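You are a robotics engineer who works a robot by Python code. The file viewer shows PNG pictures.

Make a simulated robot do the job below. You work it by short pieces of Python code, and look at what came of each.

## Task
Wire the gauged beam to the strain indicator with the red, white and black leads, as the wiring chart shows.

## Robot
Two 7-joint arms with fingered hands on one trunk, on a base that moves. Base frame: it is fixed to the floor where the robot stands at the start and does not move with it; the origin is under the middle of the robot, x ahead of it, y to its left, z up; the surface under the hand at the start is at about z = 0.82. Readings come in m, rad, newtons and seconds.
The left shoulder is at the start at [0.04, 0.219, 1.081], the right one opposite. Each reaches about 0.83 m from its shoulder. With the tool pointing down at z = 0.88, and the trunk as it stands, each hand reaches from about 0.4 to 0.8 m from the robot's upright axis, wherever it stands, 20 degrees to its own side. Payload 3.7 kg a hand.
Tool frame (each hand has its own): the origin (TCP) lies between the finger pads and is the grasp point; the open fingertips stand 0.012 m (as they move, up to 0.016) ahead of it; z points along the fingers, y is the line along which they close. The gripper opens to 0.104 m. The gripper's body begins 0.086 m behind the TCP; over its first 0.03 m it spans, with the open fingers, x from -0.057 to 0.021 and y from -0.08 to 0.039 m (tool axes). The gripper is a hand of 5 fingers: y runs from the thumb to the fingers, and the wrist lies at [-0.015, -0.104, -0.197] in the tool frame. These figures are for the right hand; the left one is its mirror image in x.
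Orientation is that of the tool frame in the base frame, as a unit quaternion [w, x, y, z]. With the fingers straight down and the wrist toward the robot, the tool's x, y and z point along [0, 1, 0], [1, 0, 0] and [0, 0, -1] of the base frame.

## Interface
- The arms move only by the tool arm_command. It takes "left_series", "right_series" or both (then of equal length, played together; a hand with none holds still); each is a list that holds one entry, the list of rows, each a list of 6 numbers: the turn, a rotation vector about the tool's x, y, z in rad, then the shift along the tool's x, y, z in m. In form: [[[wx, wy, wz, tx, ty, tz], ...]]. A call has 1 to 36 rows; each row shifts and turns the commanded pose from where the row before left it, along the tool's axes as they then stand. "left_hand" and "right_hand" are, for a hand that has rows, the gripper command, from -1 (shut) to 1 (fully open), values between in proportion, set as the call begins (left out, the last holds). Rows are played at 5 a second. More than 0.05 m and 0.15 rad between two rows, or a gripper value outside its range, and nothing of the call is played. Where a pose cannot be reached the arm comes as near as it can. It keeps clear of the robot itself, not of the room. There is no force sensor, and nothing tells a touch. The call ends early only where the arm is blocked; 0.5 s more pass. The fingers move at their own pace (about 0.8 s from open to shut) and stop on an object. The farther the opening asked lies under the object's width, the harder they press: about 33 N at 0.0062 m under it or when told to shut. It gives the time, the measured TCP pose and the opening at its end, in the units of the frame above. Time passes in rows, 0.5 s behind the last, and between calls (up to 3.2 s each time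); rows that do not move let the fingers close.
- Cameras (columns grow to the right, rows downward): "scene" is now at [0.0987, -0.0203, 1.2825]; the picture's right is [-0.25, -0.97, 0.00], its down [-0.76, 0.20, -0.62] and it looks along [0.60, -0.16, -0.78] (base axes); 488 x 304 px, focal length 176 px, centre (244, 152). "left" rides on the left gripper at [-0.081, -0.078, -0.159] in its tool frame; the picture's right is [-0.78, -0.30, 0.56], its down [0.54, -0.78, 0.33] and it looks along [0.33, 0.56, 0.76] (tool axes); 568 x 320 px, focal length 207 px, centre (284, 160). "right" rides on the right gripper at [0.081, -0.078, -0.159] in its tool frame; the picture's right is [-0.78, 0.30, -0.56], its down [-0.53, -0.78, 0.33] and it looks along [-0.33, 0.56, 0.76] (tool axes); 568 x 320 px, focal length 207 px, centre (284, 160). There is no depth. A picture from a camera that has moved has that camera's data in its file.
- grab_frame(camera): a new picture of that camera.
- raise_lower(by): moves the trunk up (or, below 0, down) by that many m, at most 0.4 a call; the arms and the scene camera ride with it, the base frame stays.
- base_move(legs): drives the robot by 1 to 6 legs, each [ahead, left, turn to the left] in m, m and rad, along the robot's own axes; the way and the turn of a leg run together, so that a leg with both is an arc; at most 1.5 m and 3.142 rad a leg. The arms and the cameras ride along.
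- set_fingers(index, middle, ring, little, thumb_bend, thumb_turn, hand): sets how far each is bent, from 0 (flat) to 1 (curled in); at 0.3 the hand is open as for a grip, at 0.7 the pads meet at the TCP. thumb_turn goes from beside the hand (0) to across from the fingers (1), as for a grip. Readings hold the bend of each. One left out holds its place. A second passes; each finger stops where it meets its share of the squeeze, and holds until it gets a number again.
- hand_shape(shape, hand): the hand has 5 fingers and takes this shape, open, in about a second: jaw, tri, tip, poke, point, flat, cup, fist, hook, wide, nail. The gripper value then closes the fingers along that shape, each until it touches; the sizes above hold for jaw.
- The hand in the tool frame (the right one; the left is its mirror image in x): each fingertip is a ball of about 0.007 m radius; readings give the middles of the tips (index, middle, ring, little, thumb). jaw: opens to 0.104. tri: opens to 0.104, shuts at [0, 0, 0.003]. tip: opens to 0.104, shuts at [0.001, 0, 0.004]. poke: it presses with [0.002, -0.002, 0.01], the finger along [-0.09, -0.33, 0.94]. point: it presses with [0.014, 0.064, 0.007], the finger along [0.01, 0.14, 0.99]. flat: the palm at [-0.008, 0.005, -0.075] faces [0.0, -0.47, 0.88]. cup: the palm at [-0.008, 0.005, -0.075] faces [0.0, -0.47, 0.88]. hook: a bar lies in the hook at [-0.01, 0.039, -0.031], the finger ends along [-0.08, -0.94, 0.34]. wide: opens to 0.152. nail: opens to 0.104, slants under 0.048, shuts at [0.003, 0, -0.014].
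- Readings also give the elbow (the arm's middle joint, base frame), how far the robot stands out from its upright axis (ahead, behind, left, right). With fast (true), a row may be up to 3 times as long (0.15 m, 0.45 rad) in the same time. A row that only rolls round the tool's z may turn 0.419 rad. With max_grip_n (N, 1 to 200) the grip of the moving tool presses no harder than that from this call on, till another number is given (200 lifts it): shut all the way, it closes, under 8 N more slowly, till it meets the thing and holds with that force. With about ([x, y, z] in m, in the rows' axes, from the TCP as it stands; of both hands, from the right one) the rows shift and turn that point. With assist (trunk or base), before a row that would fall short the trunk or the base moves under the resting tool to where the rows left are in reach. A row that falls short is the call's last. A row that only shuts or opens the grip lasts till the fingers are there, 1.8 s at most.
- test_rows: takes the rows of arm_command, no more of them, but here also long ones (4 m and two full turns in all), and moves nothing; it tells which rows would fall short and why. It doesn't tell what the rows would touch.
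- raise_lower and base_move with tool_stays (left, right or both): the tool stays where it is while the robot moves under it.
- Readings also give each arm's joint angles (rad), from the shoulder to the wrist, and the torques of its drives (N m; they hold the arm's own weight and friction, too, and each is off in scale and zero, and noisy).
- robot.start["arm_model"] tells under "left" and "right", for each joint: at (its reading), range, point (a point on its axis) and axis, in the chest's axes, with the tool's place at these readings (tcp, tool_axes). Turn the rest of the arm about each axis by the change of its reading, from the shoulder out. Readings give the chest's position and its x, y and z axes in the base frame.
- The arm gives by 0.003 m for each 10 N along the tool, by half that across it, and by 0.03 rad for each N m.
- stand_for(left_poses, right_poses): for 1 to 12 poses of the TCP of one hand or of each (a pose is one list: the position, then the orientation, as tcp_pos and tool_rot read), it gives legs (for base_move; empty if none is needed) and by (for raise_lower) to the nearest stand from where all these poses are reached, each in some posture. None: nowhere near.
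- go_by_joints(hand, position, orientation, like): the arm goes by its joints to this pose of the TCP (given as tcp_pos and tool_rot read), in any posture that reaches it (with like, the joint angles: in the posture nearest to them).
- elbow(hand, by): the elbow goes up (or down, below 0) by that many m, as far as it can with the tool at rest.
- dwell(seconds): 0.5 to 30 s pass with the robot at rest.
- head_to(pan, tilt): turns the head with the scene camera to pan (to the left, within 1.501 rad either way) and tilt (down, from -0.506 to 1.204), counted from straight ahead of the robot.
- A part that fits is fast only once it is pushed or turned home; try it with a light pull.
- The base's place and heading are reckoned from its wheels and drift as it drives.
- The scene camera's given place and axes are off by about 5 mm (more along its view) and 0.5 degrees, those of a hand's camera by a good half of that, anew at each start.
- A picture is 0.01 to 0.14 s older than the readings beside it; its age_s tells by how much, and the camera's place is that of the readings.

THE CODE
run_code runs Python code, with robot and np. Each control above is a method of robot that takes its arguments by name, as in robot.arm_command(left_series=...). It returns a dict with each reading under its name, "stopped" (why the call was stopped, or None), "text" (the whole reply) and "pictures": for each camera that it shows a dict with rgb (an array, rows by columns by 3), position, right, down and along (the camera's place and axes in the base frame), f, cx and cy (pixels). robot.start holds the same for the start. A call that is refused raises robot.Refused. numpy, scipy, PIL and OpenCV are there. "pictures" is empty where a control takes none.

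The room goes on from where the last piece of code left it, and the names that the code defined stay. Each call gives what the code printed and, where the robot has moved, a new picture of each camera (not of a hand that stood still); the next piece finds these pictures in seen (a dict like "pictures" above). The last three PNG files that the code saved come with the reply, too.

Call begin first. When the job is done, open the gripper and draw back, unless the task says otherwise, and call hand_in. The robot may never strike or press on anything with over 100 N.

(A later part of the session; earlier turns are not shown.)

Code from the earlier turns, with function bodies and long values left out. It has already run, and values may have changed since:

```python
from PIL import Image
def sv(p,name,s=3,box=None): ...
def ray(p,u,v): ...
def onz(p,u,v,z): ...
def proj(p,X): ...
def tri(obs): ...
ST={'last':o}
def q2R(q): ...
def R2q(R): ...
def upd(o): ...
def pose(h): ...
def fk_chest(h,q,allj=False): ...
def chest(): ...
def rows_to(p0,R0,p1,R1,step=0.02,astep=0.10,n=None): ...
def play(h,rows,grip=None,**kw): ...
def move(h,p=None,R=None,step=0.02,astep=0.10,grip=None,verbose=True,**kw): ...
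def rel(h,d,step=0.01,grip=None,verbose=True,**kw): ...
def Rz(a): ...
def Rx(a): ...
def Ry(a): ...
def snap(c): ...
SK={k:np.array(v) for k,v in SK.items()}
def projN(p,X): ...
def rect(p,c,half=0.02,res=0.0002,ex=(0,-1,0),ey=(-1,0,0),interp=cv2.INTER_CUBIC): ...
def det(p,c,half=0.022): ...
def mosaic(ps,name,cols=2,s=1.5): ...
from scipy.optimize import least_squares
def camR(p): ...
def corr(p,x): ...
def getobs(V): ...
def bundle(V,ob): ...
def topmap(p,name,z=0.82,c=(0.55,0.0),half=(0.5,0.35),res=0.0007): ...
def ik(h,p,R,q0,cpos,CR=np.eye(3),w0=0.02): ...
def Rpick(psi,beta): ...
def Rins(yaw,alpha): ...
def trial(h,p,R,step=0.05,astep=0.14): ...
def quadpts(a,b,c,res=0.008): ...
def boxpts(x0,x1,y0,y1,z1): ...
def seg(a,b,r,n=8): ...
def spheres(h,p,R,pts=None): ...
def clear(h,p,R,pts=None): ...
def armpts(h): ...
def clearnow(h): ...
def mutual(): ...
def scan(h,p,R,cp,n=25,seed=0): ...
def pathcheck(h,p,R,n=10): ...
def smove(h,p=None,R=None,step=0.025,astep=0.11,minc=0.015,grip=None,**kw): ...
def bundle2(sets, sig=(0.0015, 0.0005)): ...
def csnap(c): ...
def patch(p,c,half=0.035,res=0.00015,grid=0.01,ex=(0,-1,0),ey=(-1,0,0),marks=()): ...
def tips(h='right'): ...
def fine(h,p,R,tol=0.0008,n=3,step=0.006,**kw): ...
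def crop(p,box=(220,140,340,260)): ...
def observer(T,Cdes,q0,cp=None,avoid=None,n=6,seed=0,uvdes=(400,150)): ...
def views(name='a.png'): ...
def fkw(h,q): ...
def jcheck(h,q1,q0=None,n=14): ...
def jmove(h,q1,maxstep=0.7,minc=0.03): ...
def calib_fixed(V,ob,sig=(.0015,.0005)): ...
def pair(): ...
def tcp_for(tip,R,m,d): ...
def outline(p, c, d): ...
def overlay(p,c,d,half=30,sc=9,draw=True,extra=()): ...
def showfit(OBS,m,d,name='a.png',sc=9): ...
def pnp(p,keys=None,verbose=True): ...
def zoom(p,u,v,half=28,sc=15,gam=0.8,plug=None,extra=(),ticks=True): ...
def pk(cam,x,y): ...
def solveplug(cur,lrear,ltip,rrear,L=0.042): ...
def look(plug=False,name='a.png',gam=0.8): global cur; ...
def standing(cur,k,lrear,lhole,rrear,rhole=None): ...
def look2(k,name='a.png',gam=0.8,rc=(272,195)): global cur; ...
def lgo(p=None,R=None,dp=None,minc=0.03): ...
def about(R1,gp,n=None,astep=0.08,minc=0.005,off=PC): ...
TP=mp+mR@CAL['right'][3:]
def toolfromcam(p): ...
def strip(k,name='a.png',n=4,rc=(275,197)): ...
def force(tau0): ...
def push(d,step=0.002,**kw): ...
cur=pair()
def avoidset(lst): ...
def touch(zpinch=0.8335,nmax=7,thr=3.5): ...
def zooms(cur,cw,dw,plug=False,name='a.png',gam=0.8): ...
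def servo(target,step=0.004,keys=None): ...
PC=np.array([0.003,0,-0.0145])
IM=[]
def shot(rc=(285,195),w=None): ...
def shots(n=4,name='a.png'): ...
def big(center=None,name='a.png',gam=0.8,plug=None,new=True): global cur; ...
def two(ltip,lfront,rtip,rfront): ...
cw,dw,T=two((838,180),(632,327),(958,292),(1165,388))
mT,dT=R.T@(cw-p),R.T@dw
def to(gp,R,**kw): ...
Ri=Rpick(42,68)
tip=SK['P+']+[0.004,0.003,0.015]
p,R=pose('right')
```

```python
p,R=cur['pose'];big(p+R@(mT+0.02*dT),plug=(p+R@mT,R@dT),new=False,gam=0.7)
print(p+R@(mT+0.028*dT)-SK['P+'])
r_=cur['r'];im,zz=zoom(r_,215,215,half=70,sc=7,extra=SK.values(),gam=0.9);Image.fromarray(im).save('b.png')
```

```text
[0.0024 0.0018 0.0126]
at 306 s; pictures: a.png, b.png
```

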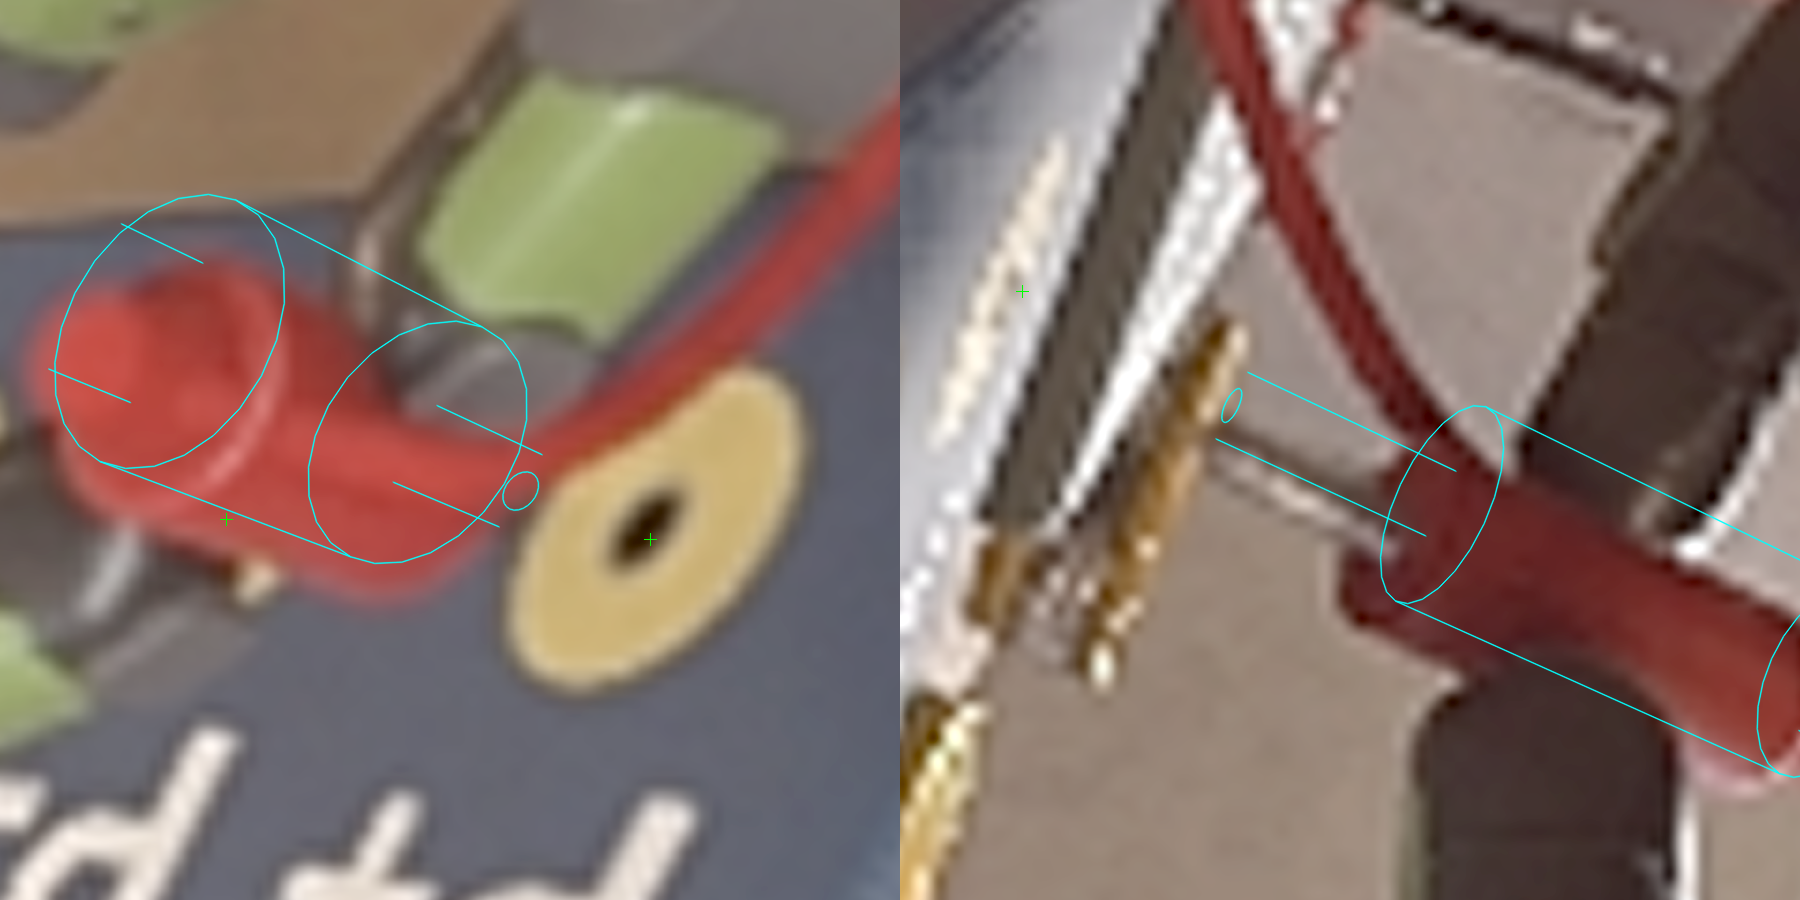

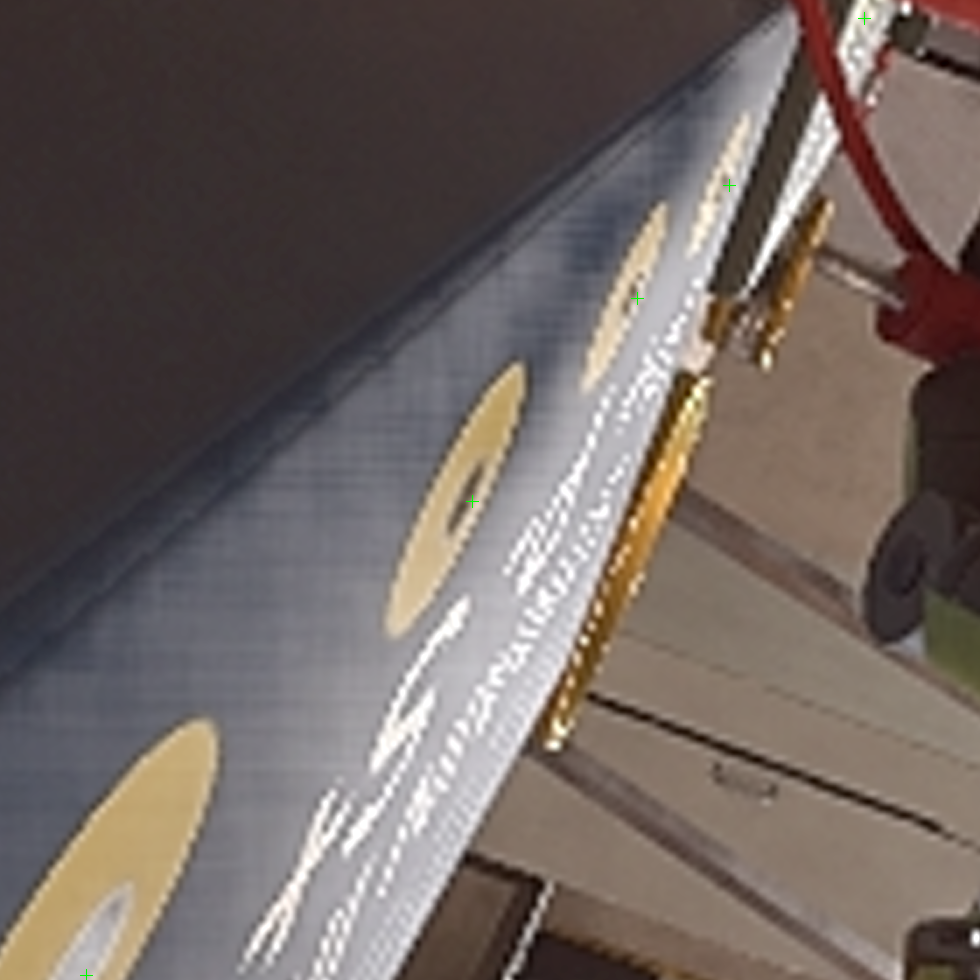

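```python
def pnpm(p,ob,sig=0.2):
    def res(x):
        q=corr(p,x);return np.r_[np.concatenate([(proj(q,SK[k])-np.array(uv))/sig for k,uv in ob]),x[:3]/0.002,x[3:]/0.001]
    s_=least_squares(res,np.zeros(6),x_scale=.001);print('pnpm',np.round(s_.x*1000,1),np.round(s_.fun[:2*len(ob)]*sig,2));return corr(p,s_.x)
f=lambda x,y:np.array([145+x/7,145+y/7])
cur['r']=pnpm(cur['r'],[('P+',f(723,183)),('P-',f(630,295)),('S+',f(467,497)),('S-',f(95,945))])
cur['l']=pnpm(cur['l'],[('P+',pk('l',647,533))])
p,R=toolfromcam(cur['r']);cur['pose']=(p,R)
big(p+R@(mT+0.012*dT),plug=(p+R@mT,R@dT),new=False,gam=0.7)
print(p+R@(mT+0.028*dT)-SK['P+'])
```

```text
pnpm [-1.5  0.8  0.1  1.  -0.3 -2.2] [-0.09  0.18  0.1   0.14  0.11 -0.38 -0.07  0.1 ]
pnpm [-0.2  0.1  0.2  0.2  0.3  0. ] [0.01 0.01]
[0.0036 0.0004 0.0122]
at 306 s; pictures: a.png
```

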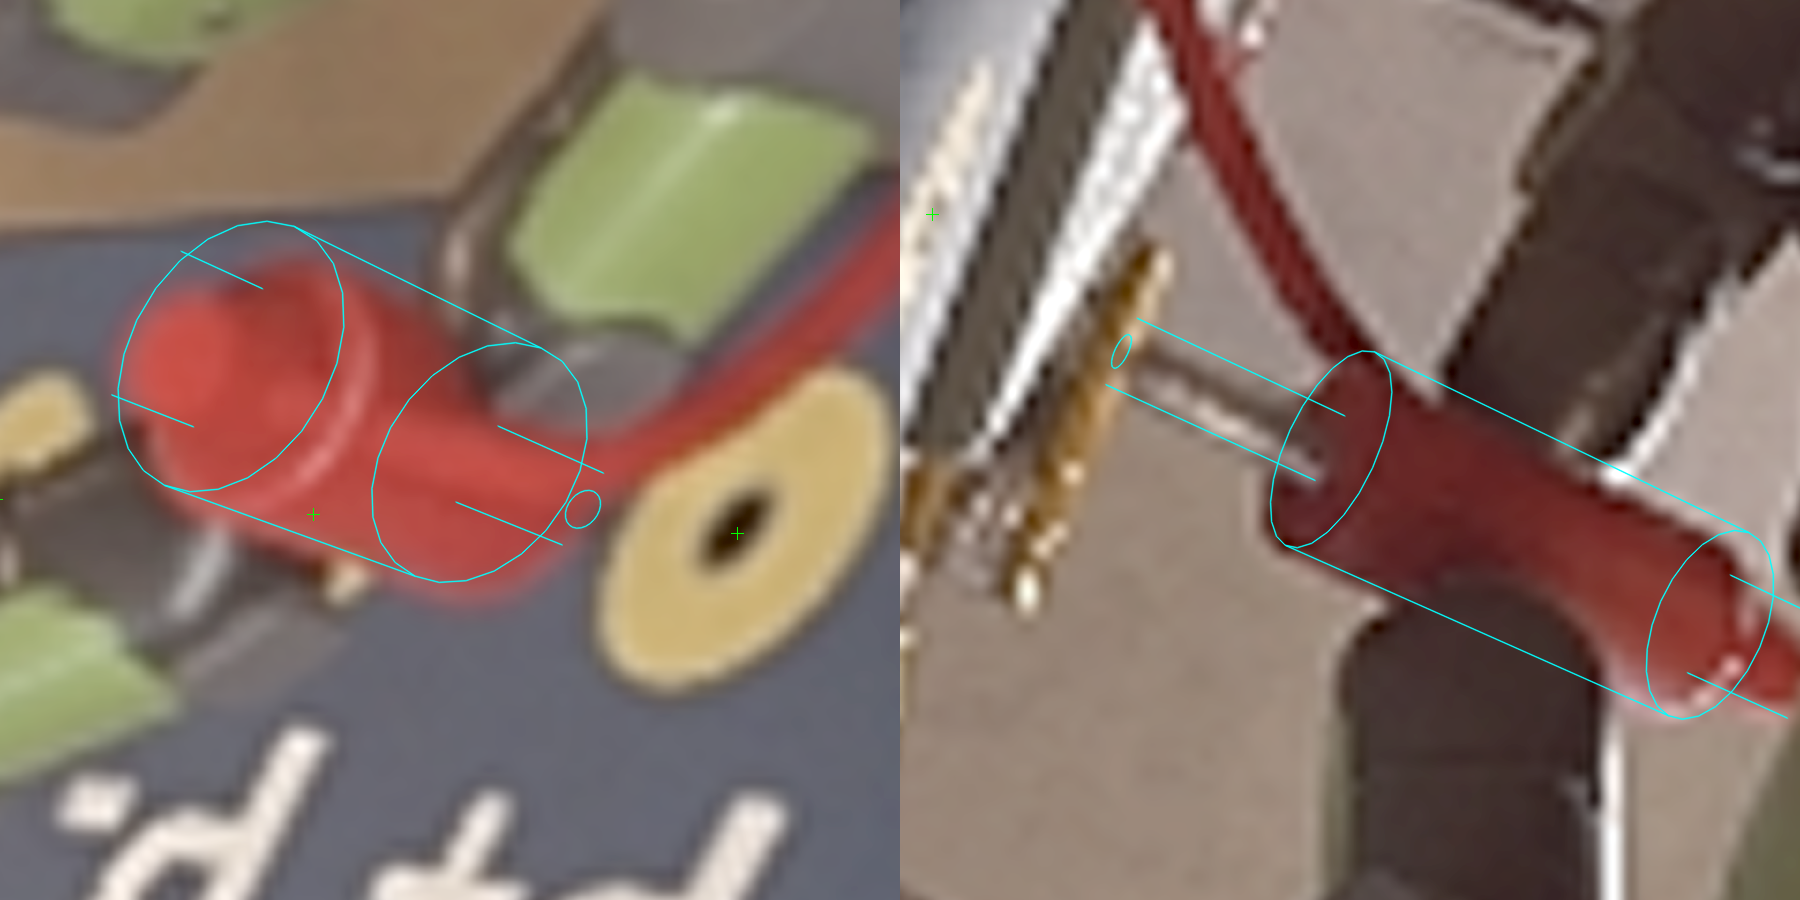

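```python
def two2(lrear,lfront,rrear,rfront):
    A_,e1=tri([(cur['l'],*pk('l',*lrear)),(cur['r'],*pk('r',*rrear))]);Fc,e2=tri([(cur['l'],*pk('l',*lfront)),(cur['r'],*pk('r',*rfront))])
    d=Fc-A_;L=np.linalg.norm(d);d/=L;c=(A_+Fc)/2;p,R=toolfromcam(cur['r'])
    print('res',e1,e2,'L',round(L,4),'dir',d,'tip',c+0.028*d,'tool',R.T@(c-p),R.T@d);return c,d,c+0.028*d
cw,dw,T=two2((258,385),(500,483),(1698,634),(1323,457))
mT,dT=R.T@(cw-p),R.T@dw
d1=SK['P+']-dw*0.003-T;print('move',d1)
for extra in ([0,0,0],dw*0.0055,dw*0.0055+[-.005,-.009,-0.001]): print(clear('right',p+d1+extra,R),(p+d1+extra+R@TP))
```

```text
res [array([-0.5,  0.5]), array([ 0.1, -0.4])] [array([-0.3,  0.3]), array([ 0.1, -0.3])] L 0.0287 dir [-0.2144 -0.3701 -0.9039] tip [ 0.5029 -0.1521  0.8829] tool [ 0.0011 -0.0001 -0.0111] [ 0.9893 -0.1395 -0.0422]
move [-0.004  -0.0012 -0.0099]
{'chart': (0.185, 7), 'beam': (0.089, 7), 'ind': (0.018, 0), 'sieve': (0.199, 7), 'stuff': (0.424, 7), 'plugA': (0.173, 7), 'table': (0.034, 0)} [ 0.4327 -0.3146  0.8786]
{'chart': (0.187, 7), 'beam': (0.088, 7), 'ind': (0.018, 0), 'sieve': (0.2, 7), 'stuff': (0.426, 7), 'plugA': (0.175, 7), 'table': (0.029, 0)} [ 0.4315 -0.3167  0.8736]
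{'chart': (0.192, 7), 'beam': (0.097, 7), 'ind': (0.019, 8), 'sieve': (0.209, 7), 'stuff': (0.434, 7), 'plugA': (0.185, 7), 'table': (0.028, 0)} [ 0.4265 -0.3257  0.8726]
at 306 s; pictures: none, as the robot has not moved
```

```python
rel('right',d1,step=0.004)
def bigS(k,off=(0,0,0.012),gam=0.7,plug=None,name='a.png'):
    global cur
    cur=pair();big(SK[k]+np.array(off),gam=gam,new=False,plug=plug,name=name)
bigS('P+')
```

```text
right at [ 0.5139 -0.1352  0.8943] moved mm [ -1.7  -2.1 -11.3] w 0.0068
at 307 s; pictures: scene, right, a.png
```

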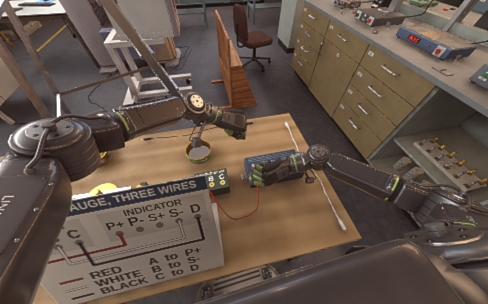

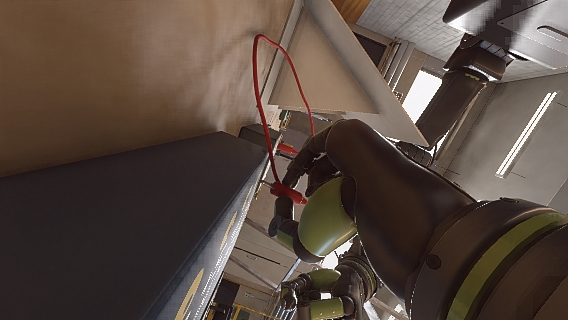

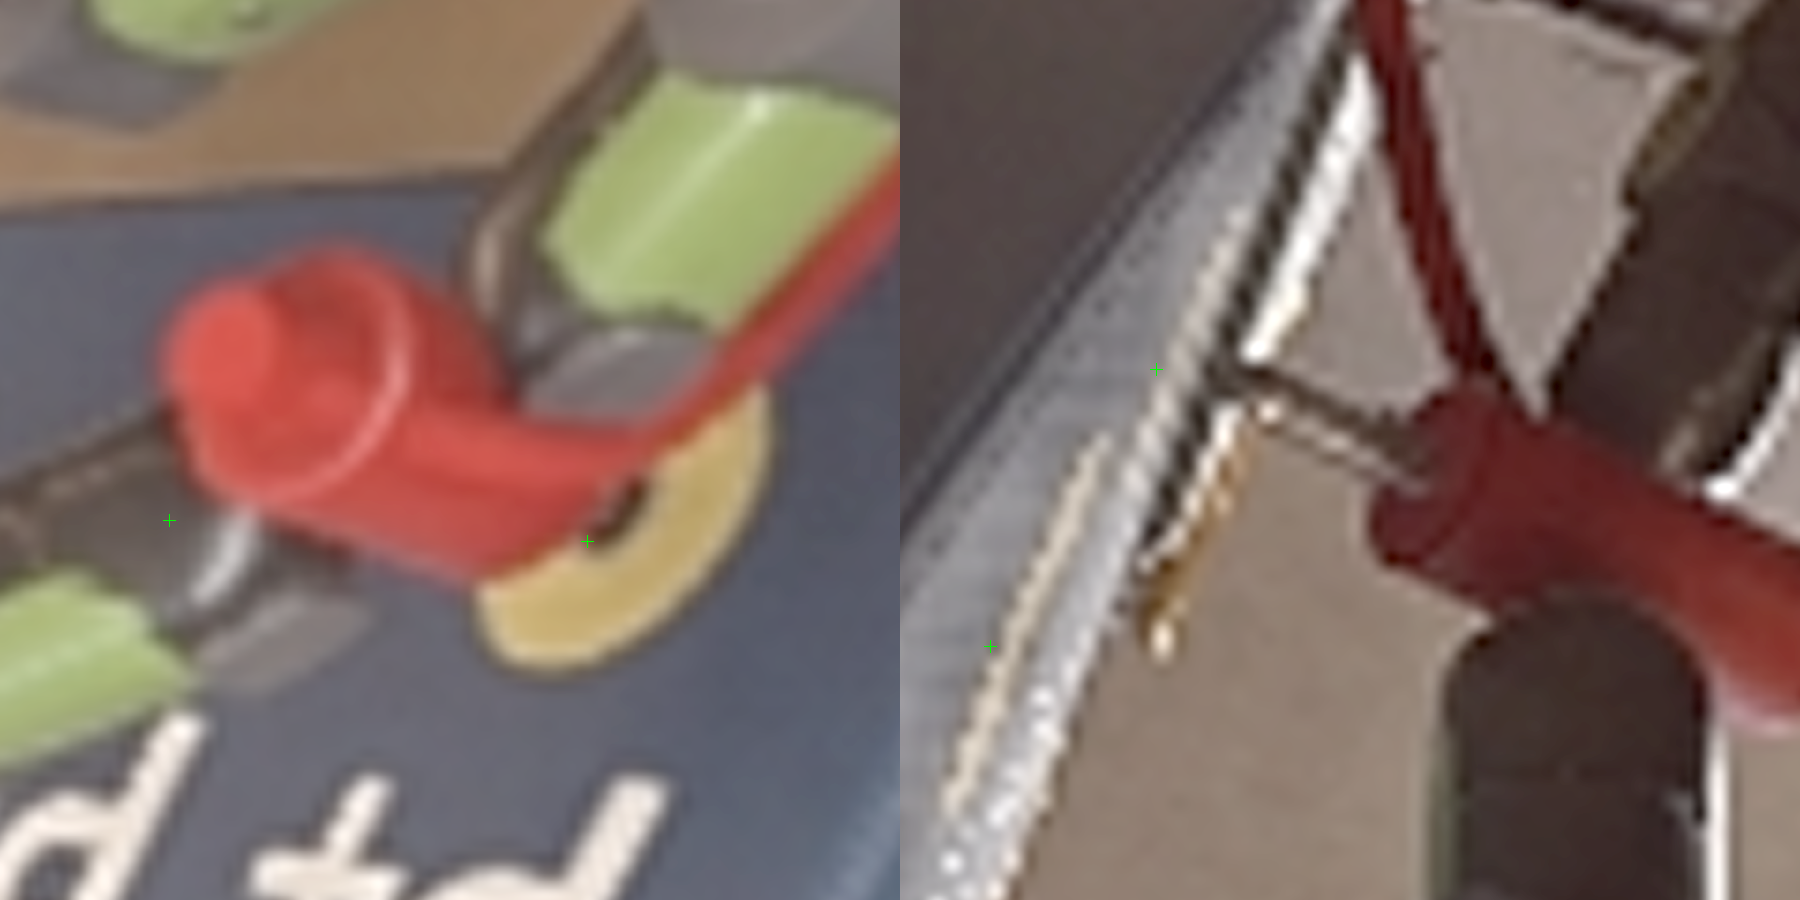

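```python
cur['r']=pnpm(cur['r'],[('P+',pk('r',1184,347)),('P-',pk('r',1030,620))])
cur['l']=pnpm(cur['l'],[('P+',pk('l',618,514))])
p,R=toolfromcam(cur['r']);cur['pose']=(p,R)
Pr,e=tri([(cur['l'],*pk('l',297,377)),(cur['r'],*(pk('r',1440,478)+np.array([375,177])/15))]);print(Pr,e,'tip',(Pr+0.042*R@dT-SK['P+'])*1000)
cw=Pr+0.014*R@dT;dw=R@dT
big(SK['P+']+[0,0,0.015],plug=(cw,dw),new=False,gam=0.7)
```

```text
pnpm [-0.9 -0.4  0.2 -1.5  1.  -0.4] [ 0.09  0.07 -0.11 -0.03]
pnpm [-1.  -1.1 -0.  -0.9  0.8  1. ] [-0.03  0.03]
[ 0.5088 -0.1364  0.9118] [array([-0.5,  0.5]), array([ 0.2, -0.5])] tip [1.4611 2.3763 3.6659]
at 307 s; pictures: a.png
```

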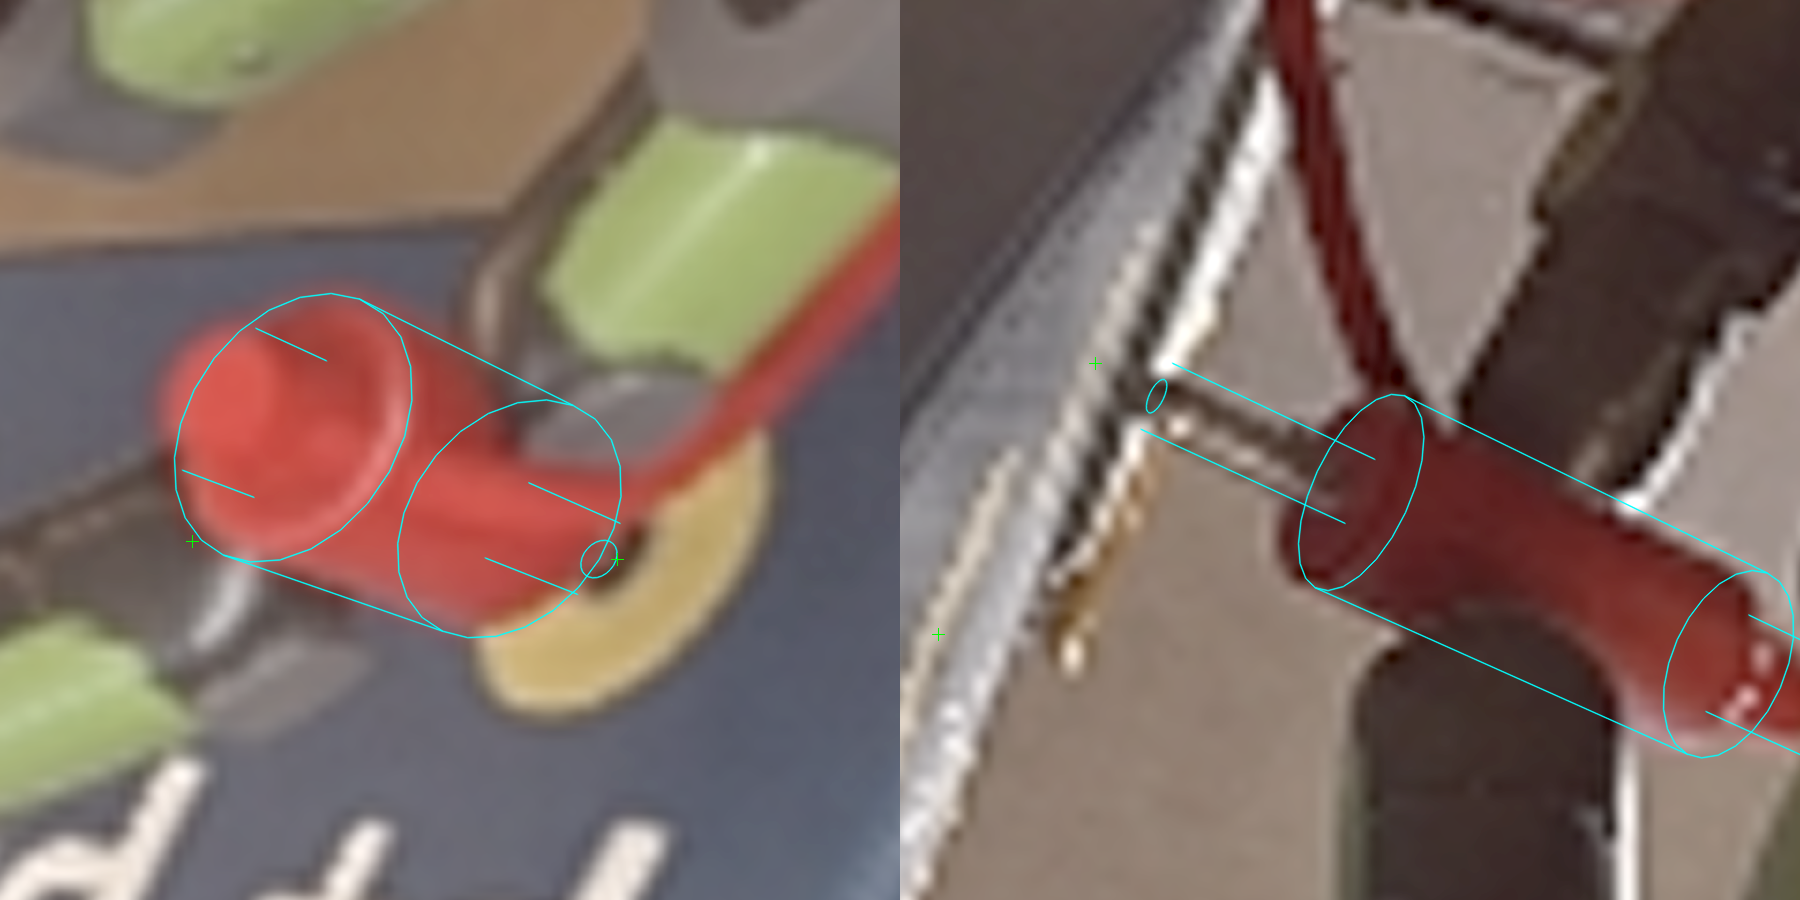

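```python
LZ=[cur['l']];RZ=[cur['r']];TAU0=np.array(ST['last']['right_joint torques'])
push(dw*0.003+[-0.0006,-0.0007,0]);push(dw*0.0022)
push([-0.0017,-0.003,0.0005]);strip('P+',rc=(272,186))
```

```text
right at [ 0.5104 -0.137   0.8927] moved mm [-3.5 -1.8 -1.6] w 0.0068
   t 307.5 F [-0.5  0.9  0.4] [0.0047, 0.0089, -0.0138] [0.0029, -0.0133, -0.0159]
right at [ 0.5115 -0.1371  0.8925] moved mm [ 1.1 -0.1 -0.2] w 0.0067
   t 308.3 F [-0.8  0.  -2.5] [0.0047, 0.0089, -0.0138] [0.0025, -0.013, -0.0153]
right at [ 0.5099 -0.1382  0.8919] moved mm [-1.6 -1.1 -0.6] w 0.0068
   t 309.2 F [-0.9 -2.1 -2.9] [0.0047, 0.0089, -0.0138] [0.0025, -0.013, -0.0153]
at 309 s; pictures: scene, right, a.png
```

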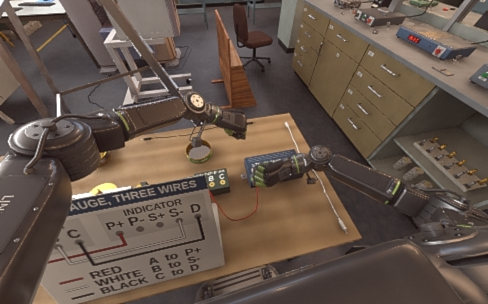

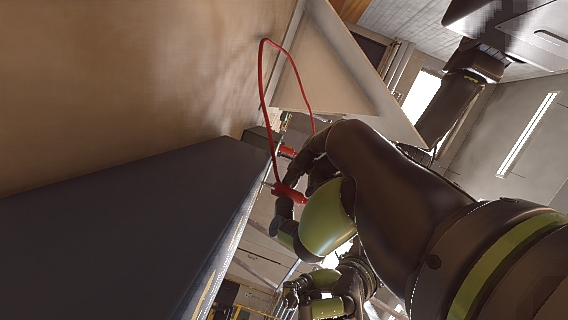

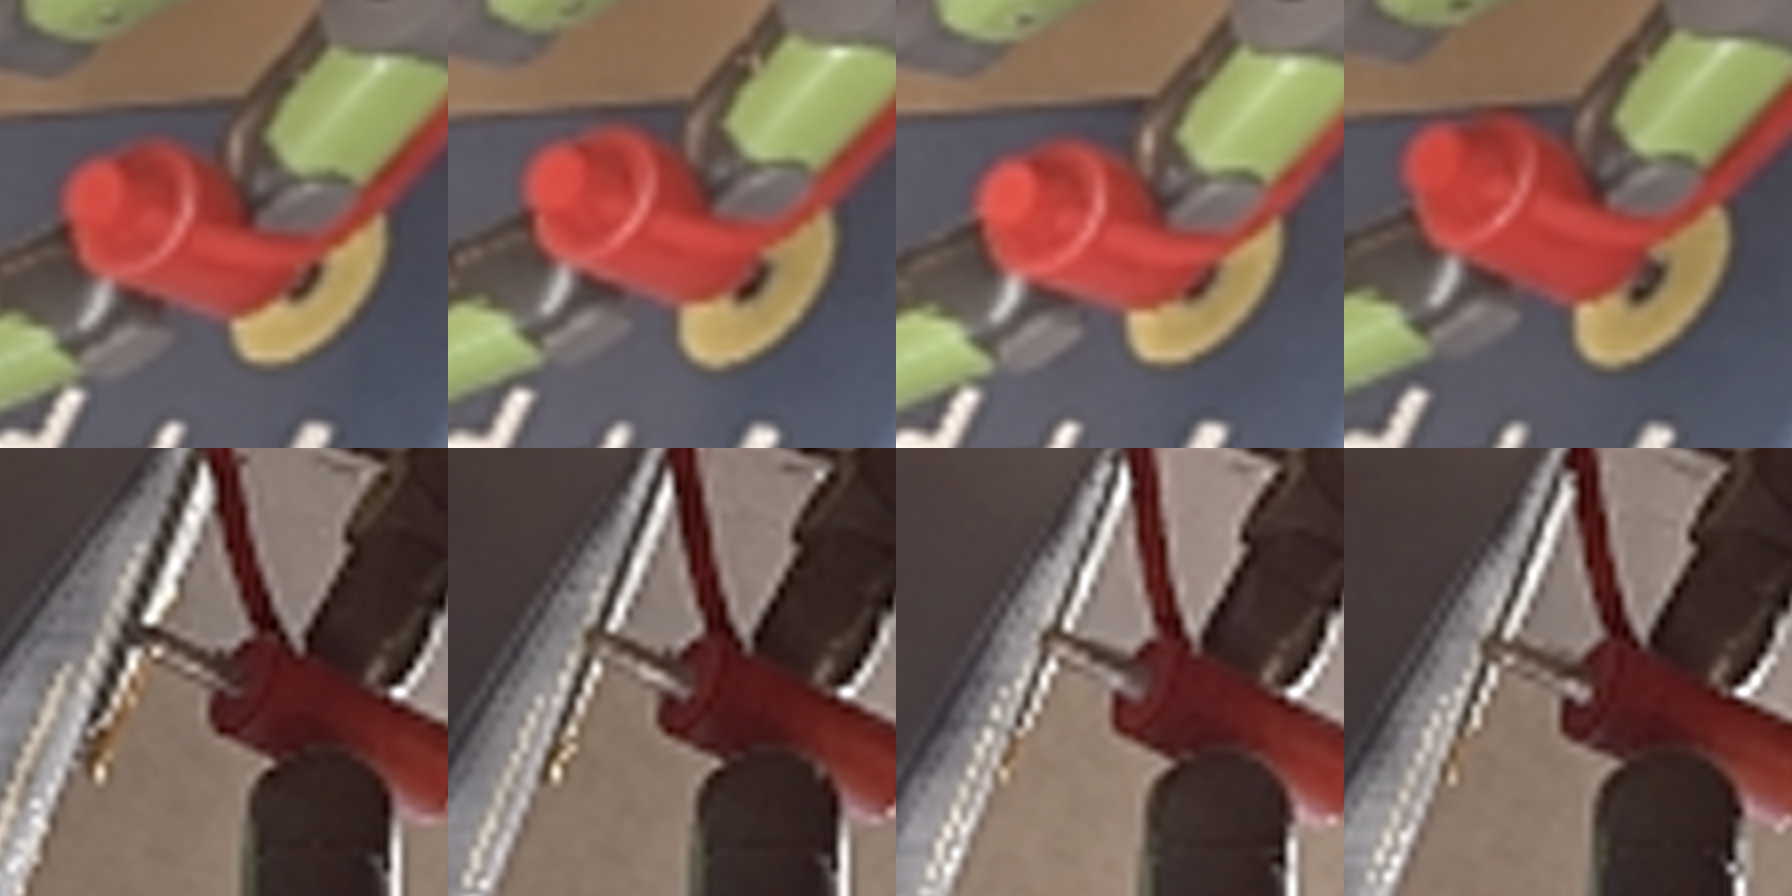

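```python
push([-0.0015,-0.0028,0]);push([-0.0015,-0.0028,0]);strip('P+',rc=(272,186))
```

```text
right at [ 0.5085 -0.141   0.893 ] moved mm [-1.4 -2.8  1.1] w 0.0068
   t 309.9 F [-1.6 -3.2 -2.6] [0.0047, 0.0089, -0.0138] [0.0025, -0.013, -0.0153]
right at [ 0.5054 -0.1439  0.8919] moved mm [-3.1 -2.9 -1.1] w 0.0068
   t 310.8 F [-1.  -0.5 -2.4] [0.0047, 0.0089, -0.0138] [0.0025, -0.013, -0.0153]
at 311 s; pictures: scene, right, a.png
```

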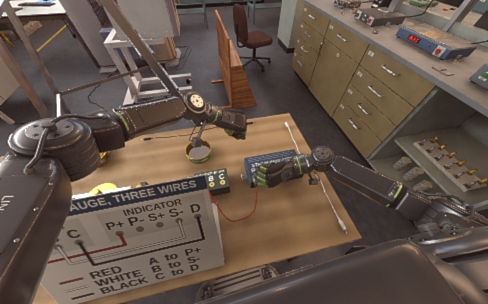

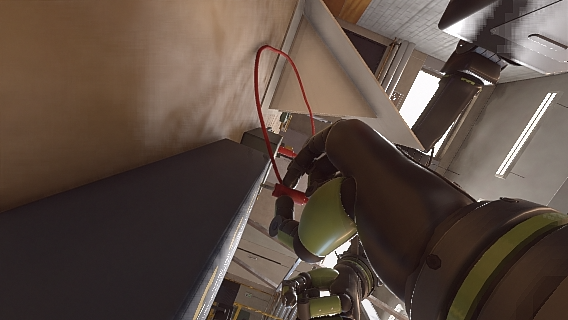

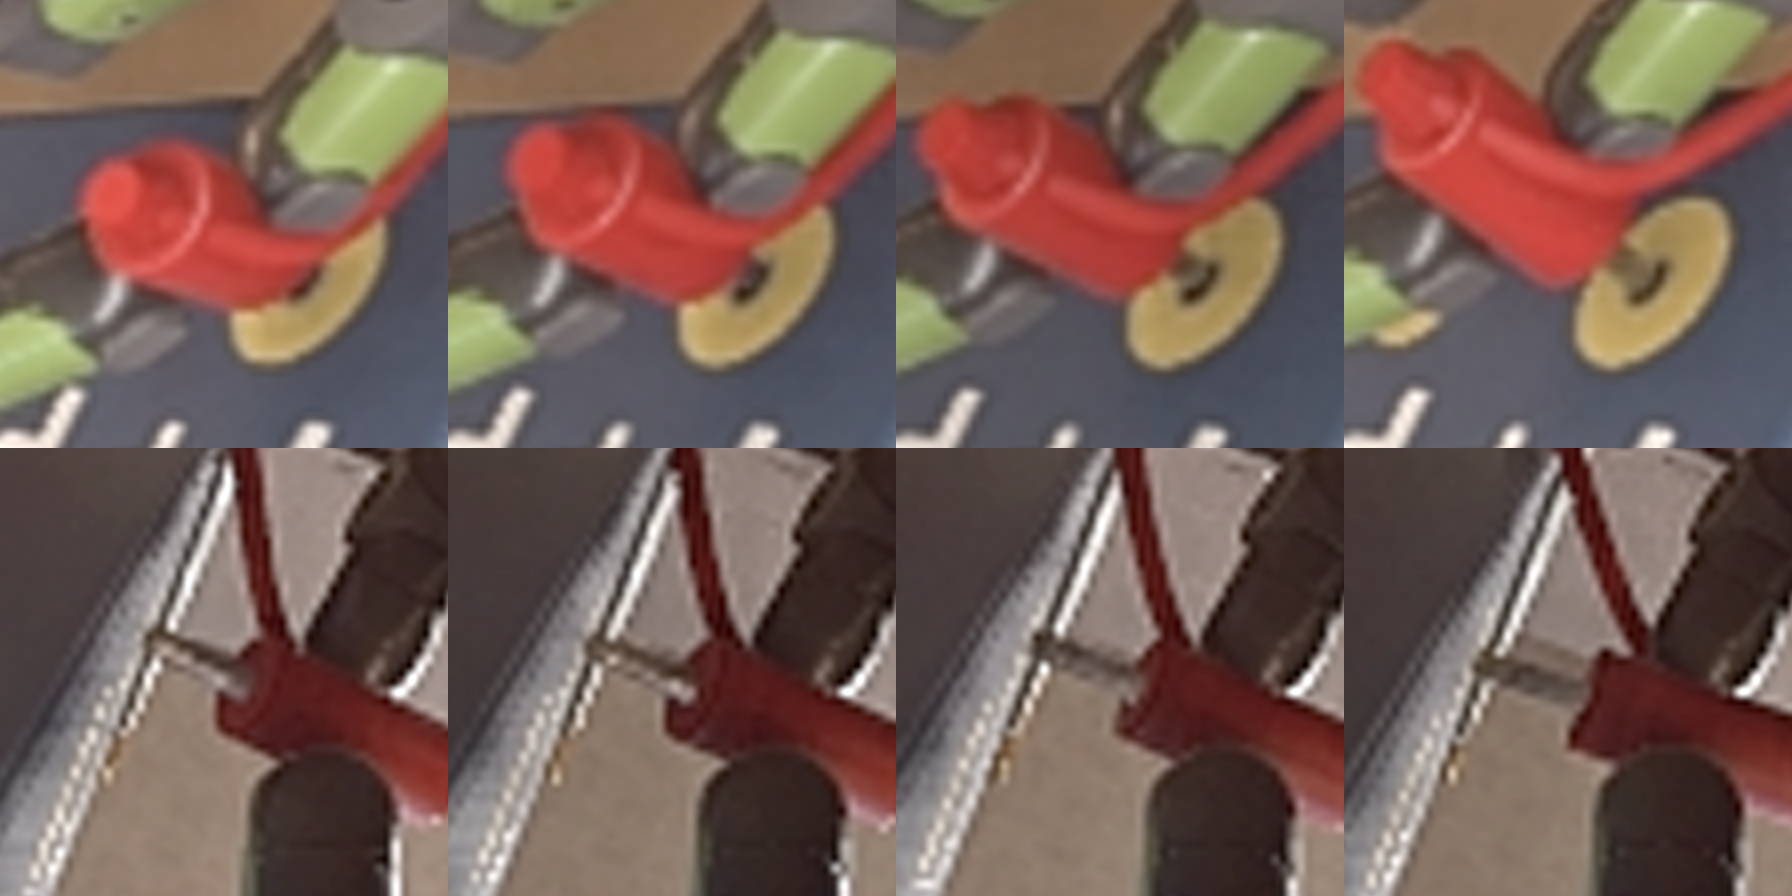

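```python
bigS('P+',off=(0,0,0.019))
```

```text
at 311 s; pictures: a.png
```

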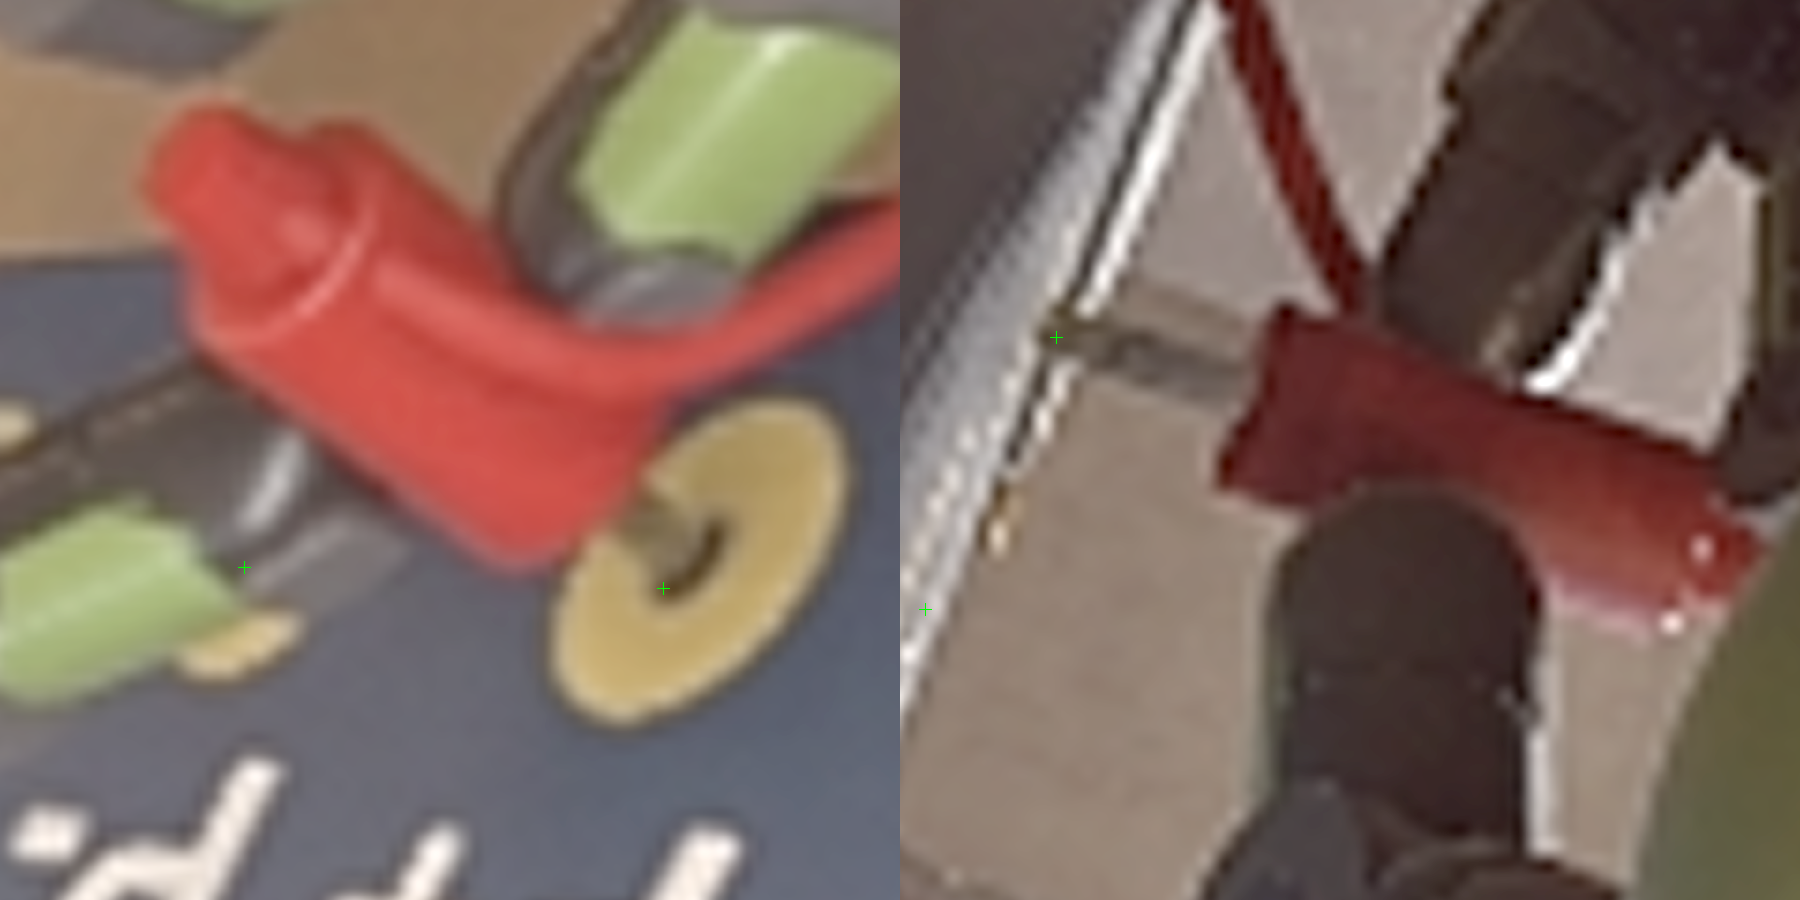

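```python
Pr,dw=standing(cur,'P+',pk('l',283,235),pk('l',690,558),pk('r',1690,548),pk('r',1043,327))
h_=-(Pr-SK['P+'])*0.62;h_[2]=0;print(h_)
push(h_*0.7+[0,0,-0.001]);push(h_*0.3+[0,0,-0.002]);push([0,0,-0.002]);strip('P+',rc=(272,186))
```

```text
rear [ 0.4979 -0.1506  0.9109] [array([-0.1,  0.1]), array([ 0., -0.])] len above panel 0.04085658814616968 dir [ 0.0096 -0.0929 -0.9956] tilt 5.356470124630611
[ 0.0002 -0.0024  0.    ]
right at [ 0.5056 -0.1451  0.8922] moved mm [ 0.2 -1.2  0.3] w 0.0068
   t 311.2 F [-1.1 -1.4 -1.9] [0.0047, 0.0089, -0.0138] [0.0025, -0.013, -0.0153]
right at [ 0.5064 -0.1473  0.8897] moved mm [ 0.8 -2.2 -2.5] w 0.0068
   t 312.0 F [-0.7 -2.1 -1.3] [0.0047, 0.0089, -0.0138] [0.0029, -0.0134, -0.0147]
right at [ 0.5049 -0.1476  0.8877] moved mm [-1.5 -0.3 -2. ] w 0.0068
   t 312.7 F [-0.1 -1.3 -3.8] [0.0047, 0.0089, -0.0138] [0.0029, -0.0134, -0.0147]
at 313 s; pictures: scene, right, a.png
```

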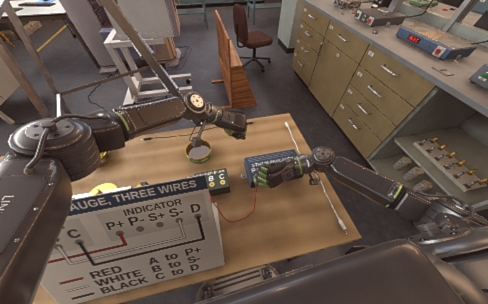

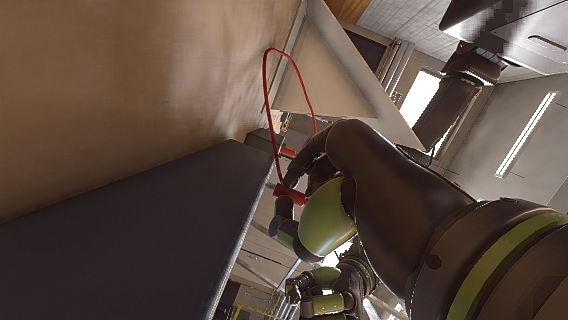

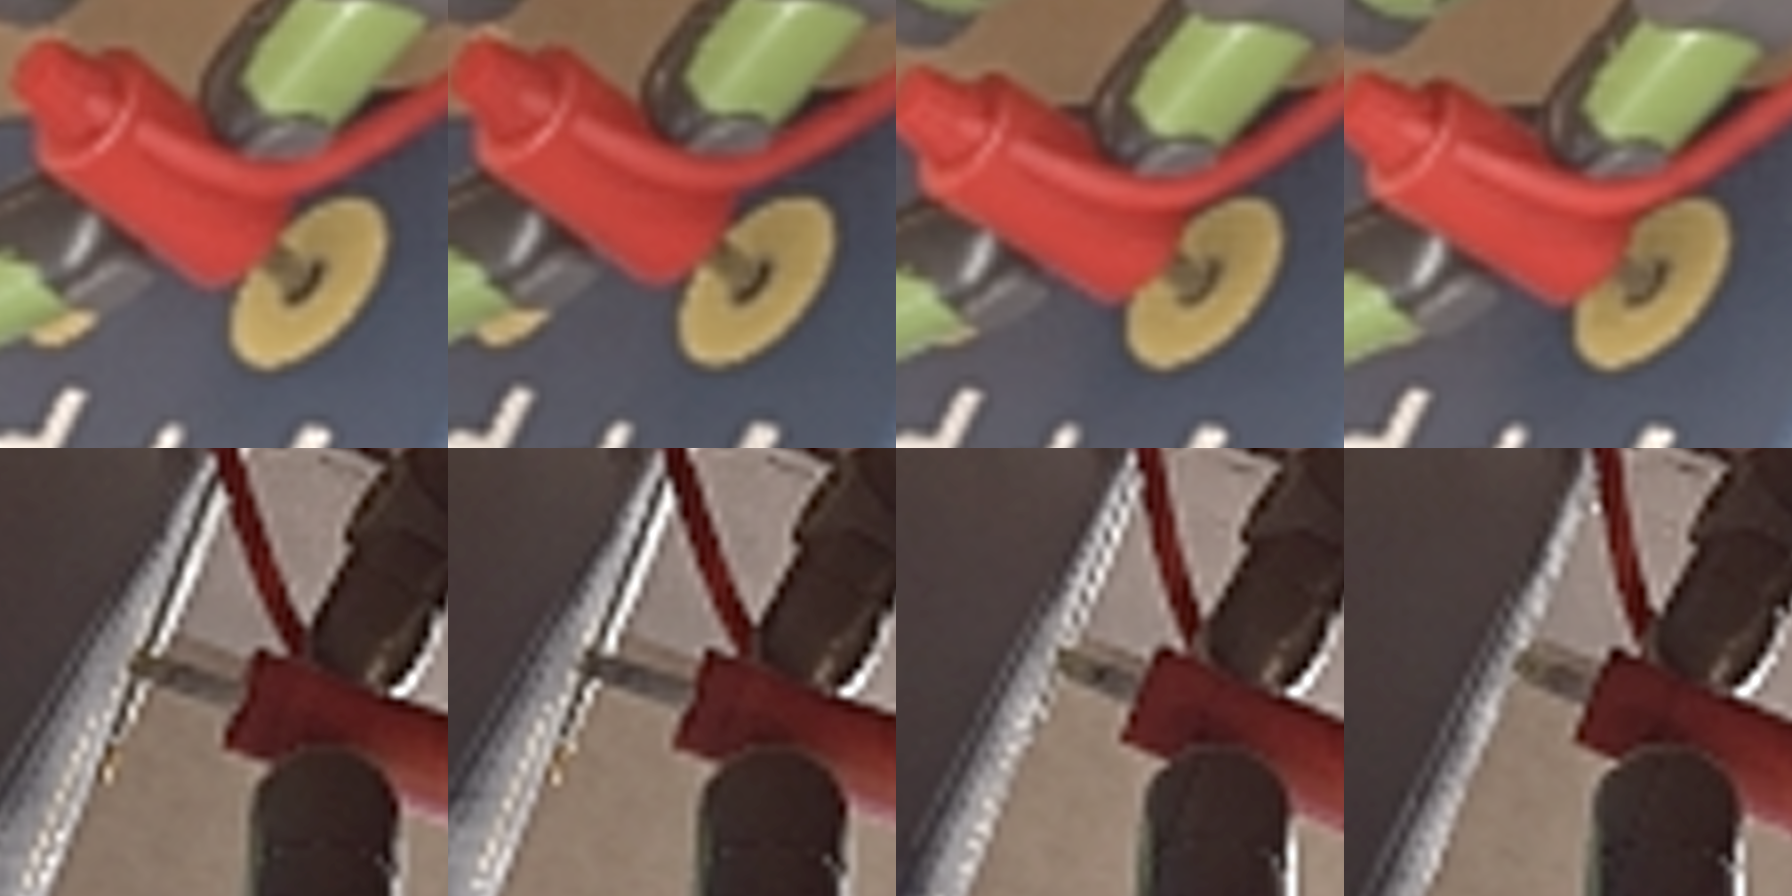

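```python
push([-0.001,0.001,-0.002]);push([0,0,-0.002])
o=play('right',[[0]*6]*4,grip=-0.55);LZ.append(csnap('left'));RZ.append(csnap('right'))
pv=np.array([np.cos(np.radians(42)),np.sin(np.radians(42)),0])
push(-pv*0.02+[0,0,0.018],step=0.006);strip('P+',rc=(265,183))
```

```text
right at [ 0.505  -0.1465  0.8848] moved mm [ 0.1  1.1 -2.9] w 0.0068
   t 313.3 F [ 0.5  0.9 -4.8] [0.0047, 0.0089, -0.0138] [0.0013, -0.0133, -0.0148]
right at [ 0.505  -0.1468  0.8843] moved mm [ 0.  -0.3 -0.5] w 0.0067
   t 313.9 F [-0.3 -1.1 -4.2] [0.0047, 0.0089, -0.0138] [0.0013, -0.0133, -0.0148]
right at [ 0.4903 -0.16    0.9015] moved mm [-14.4 -13.1  19.1] w 0.0234
   t 316.9 F [-1.  -0.5  0.9] [0.0019, 0.019, -0.0129] [0.002, -0.0196, -0.0154]
at 317 s; pictures: scene, right, a.png
```

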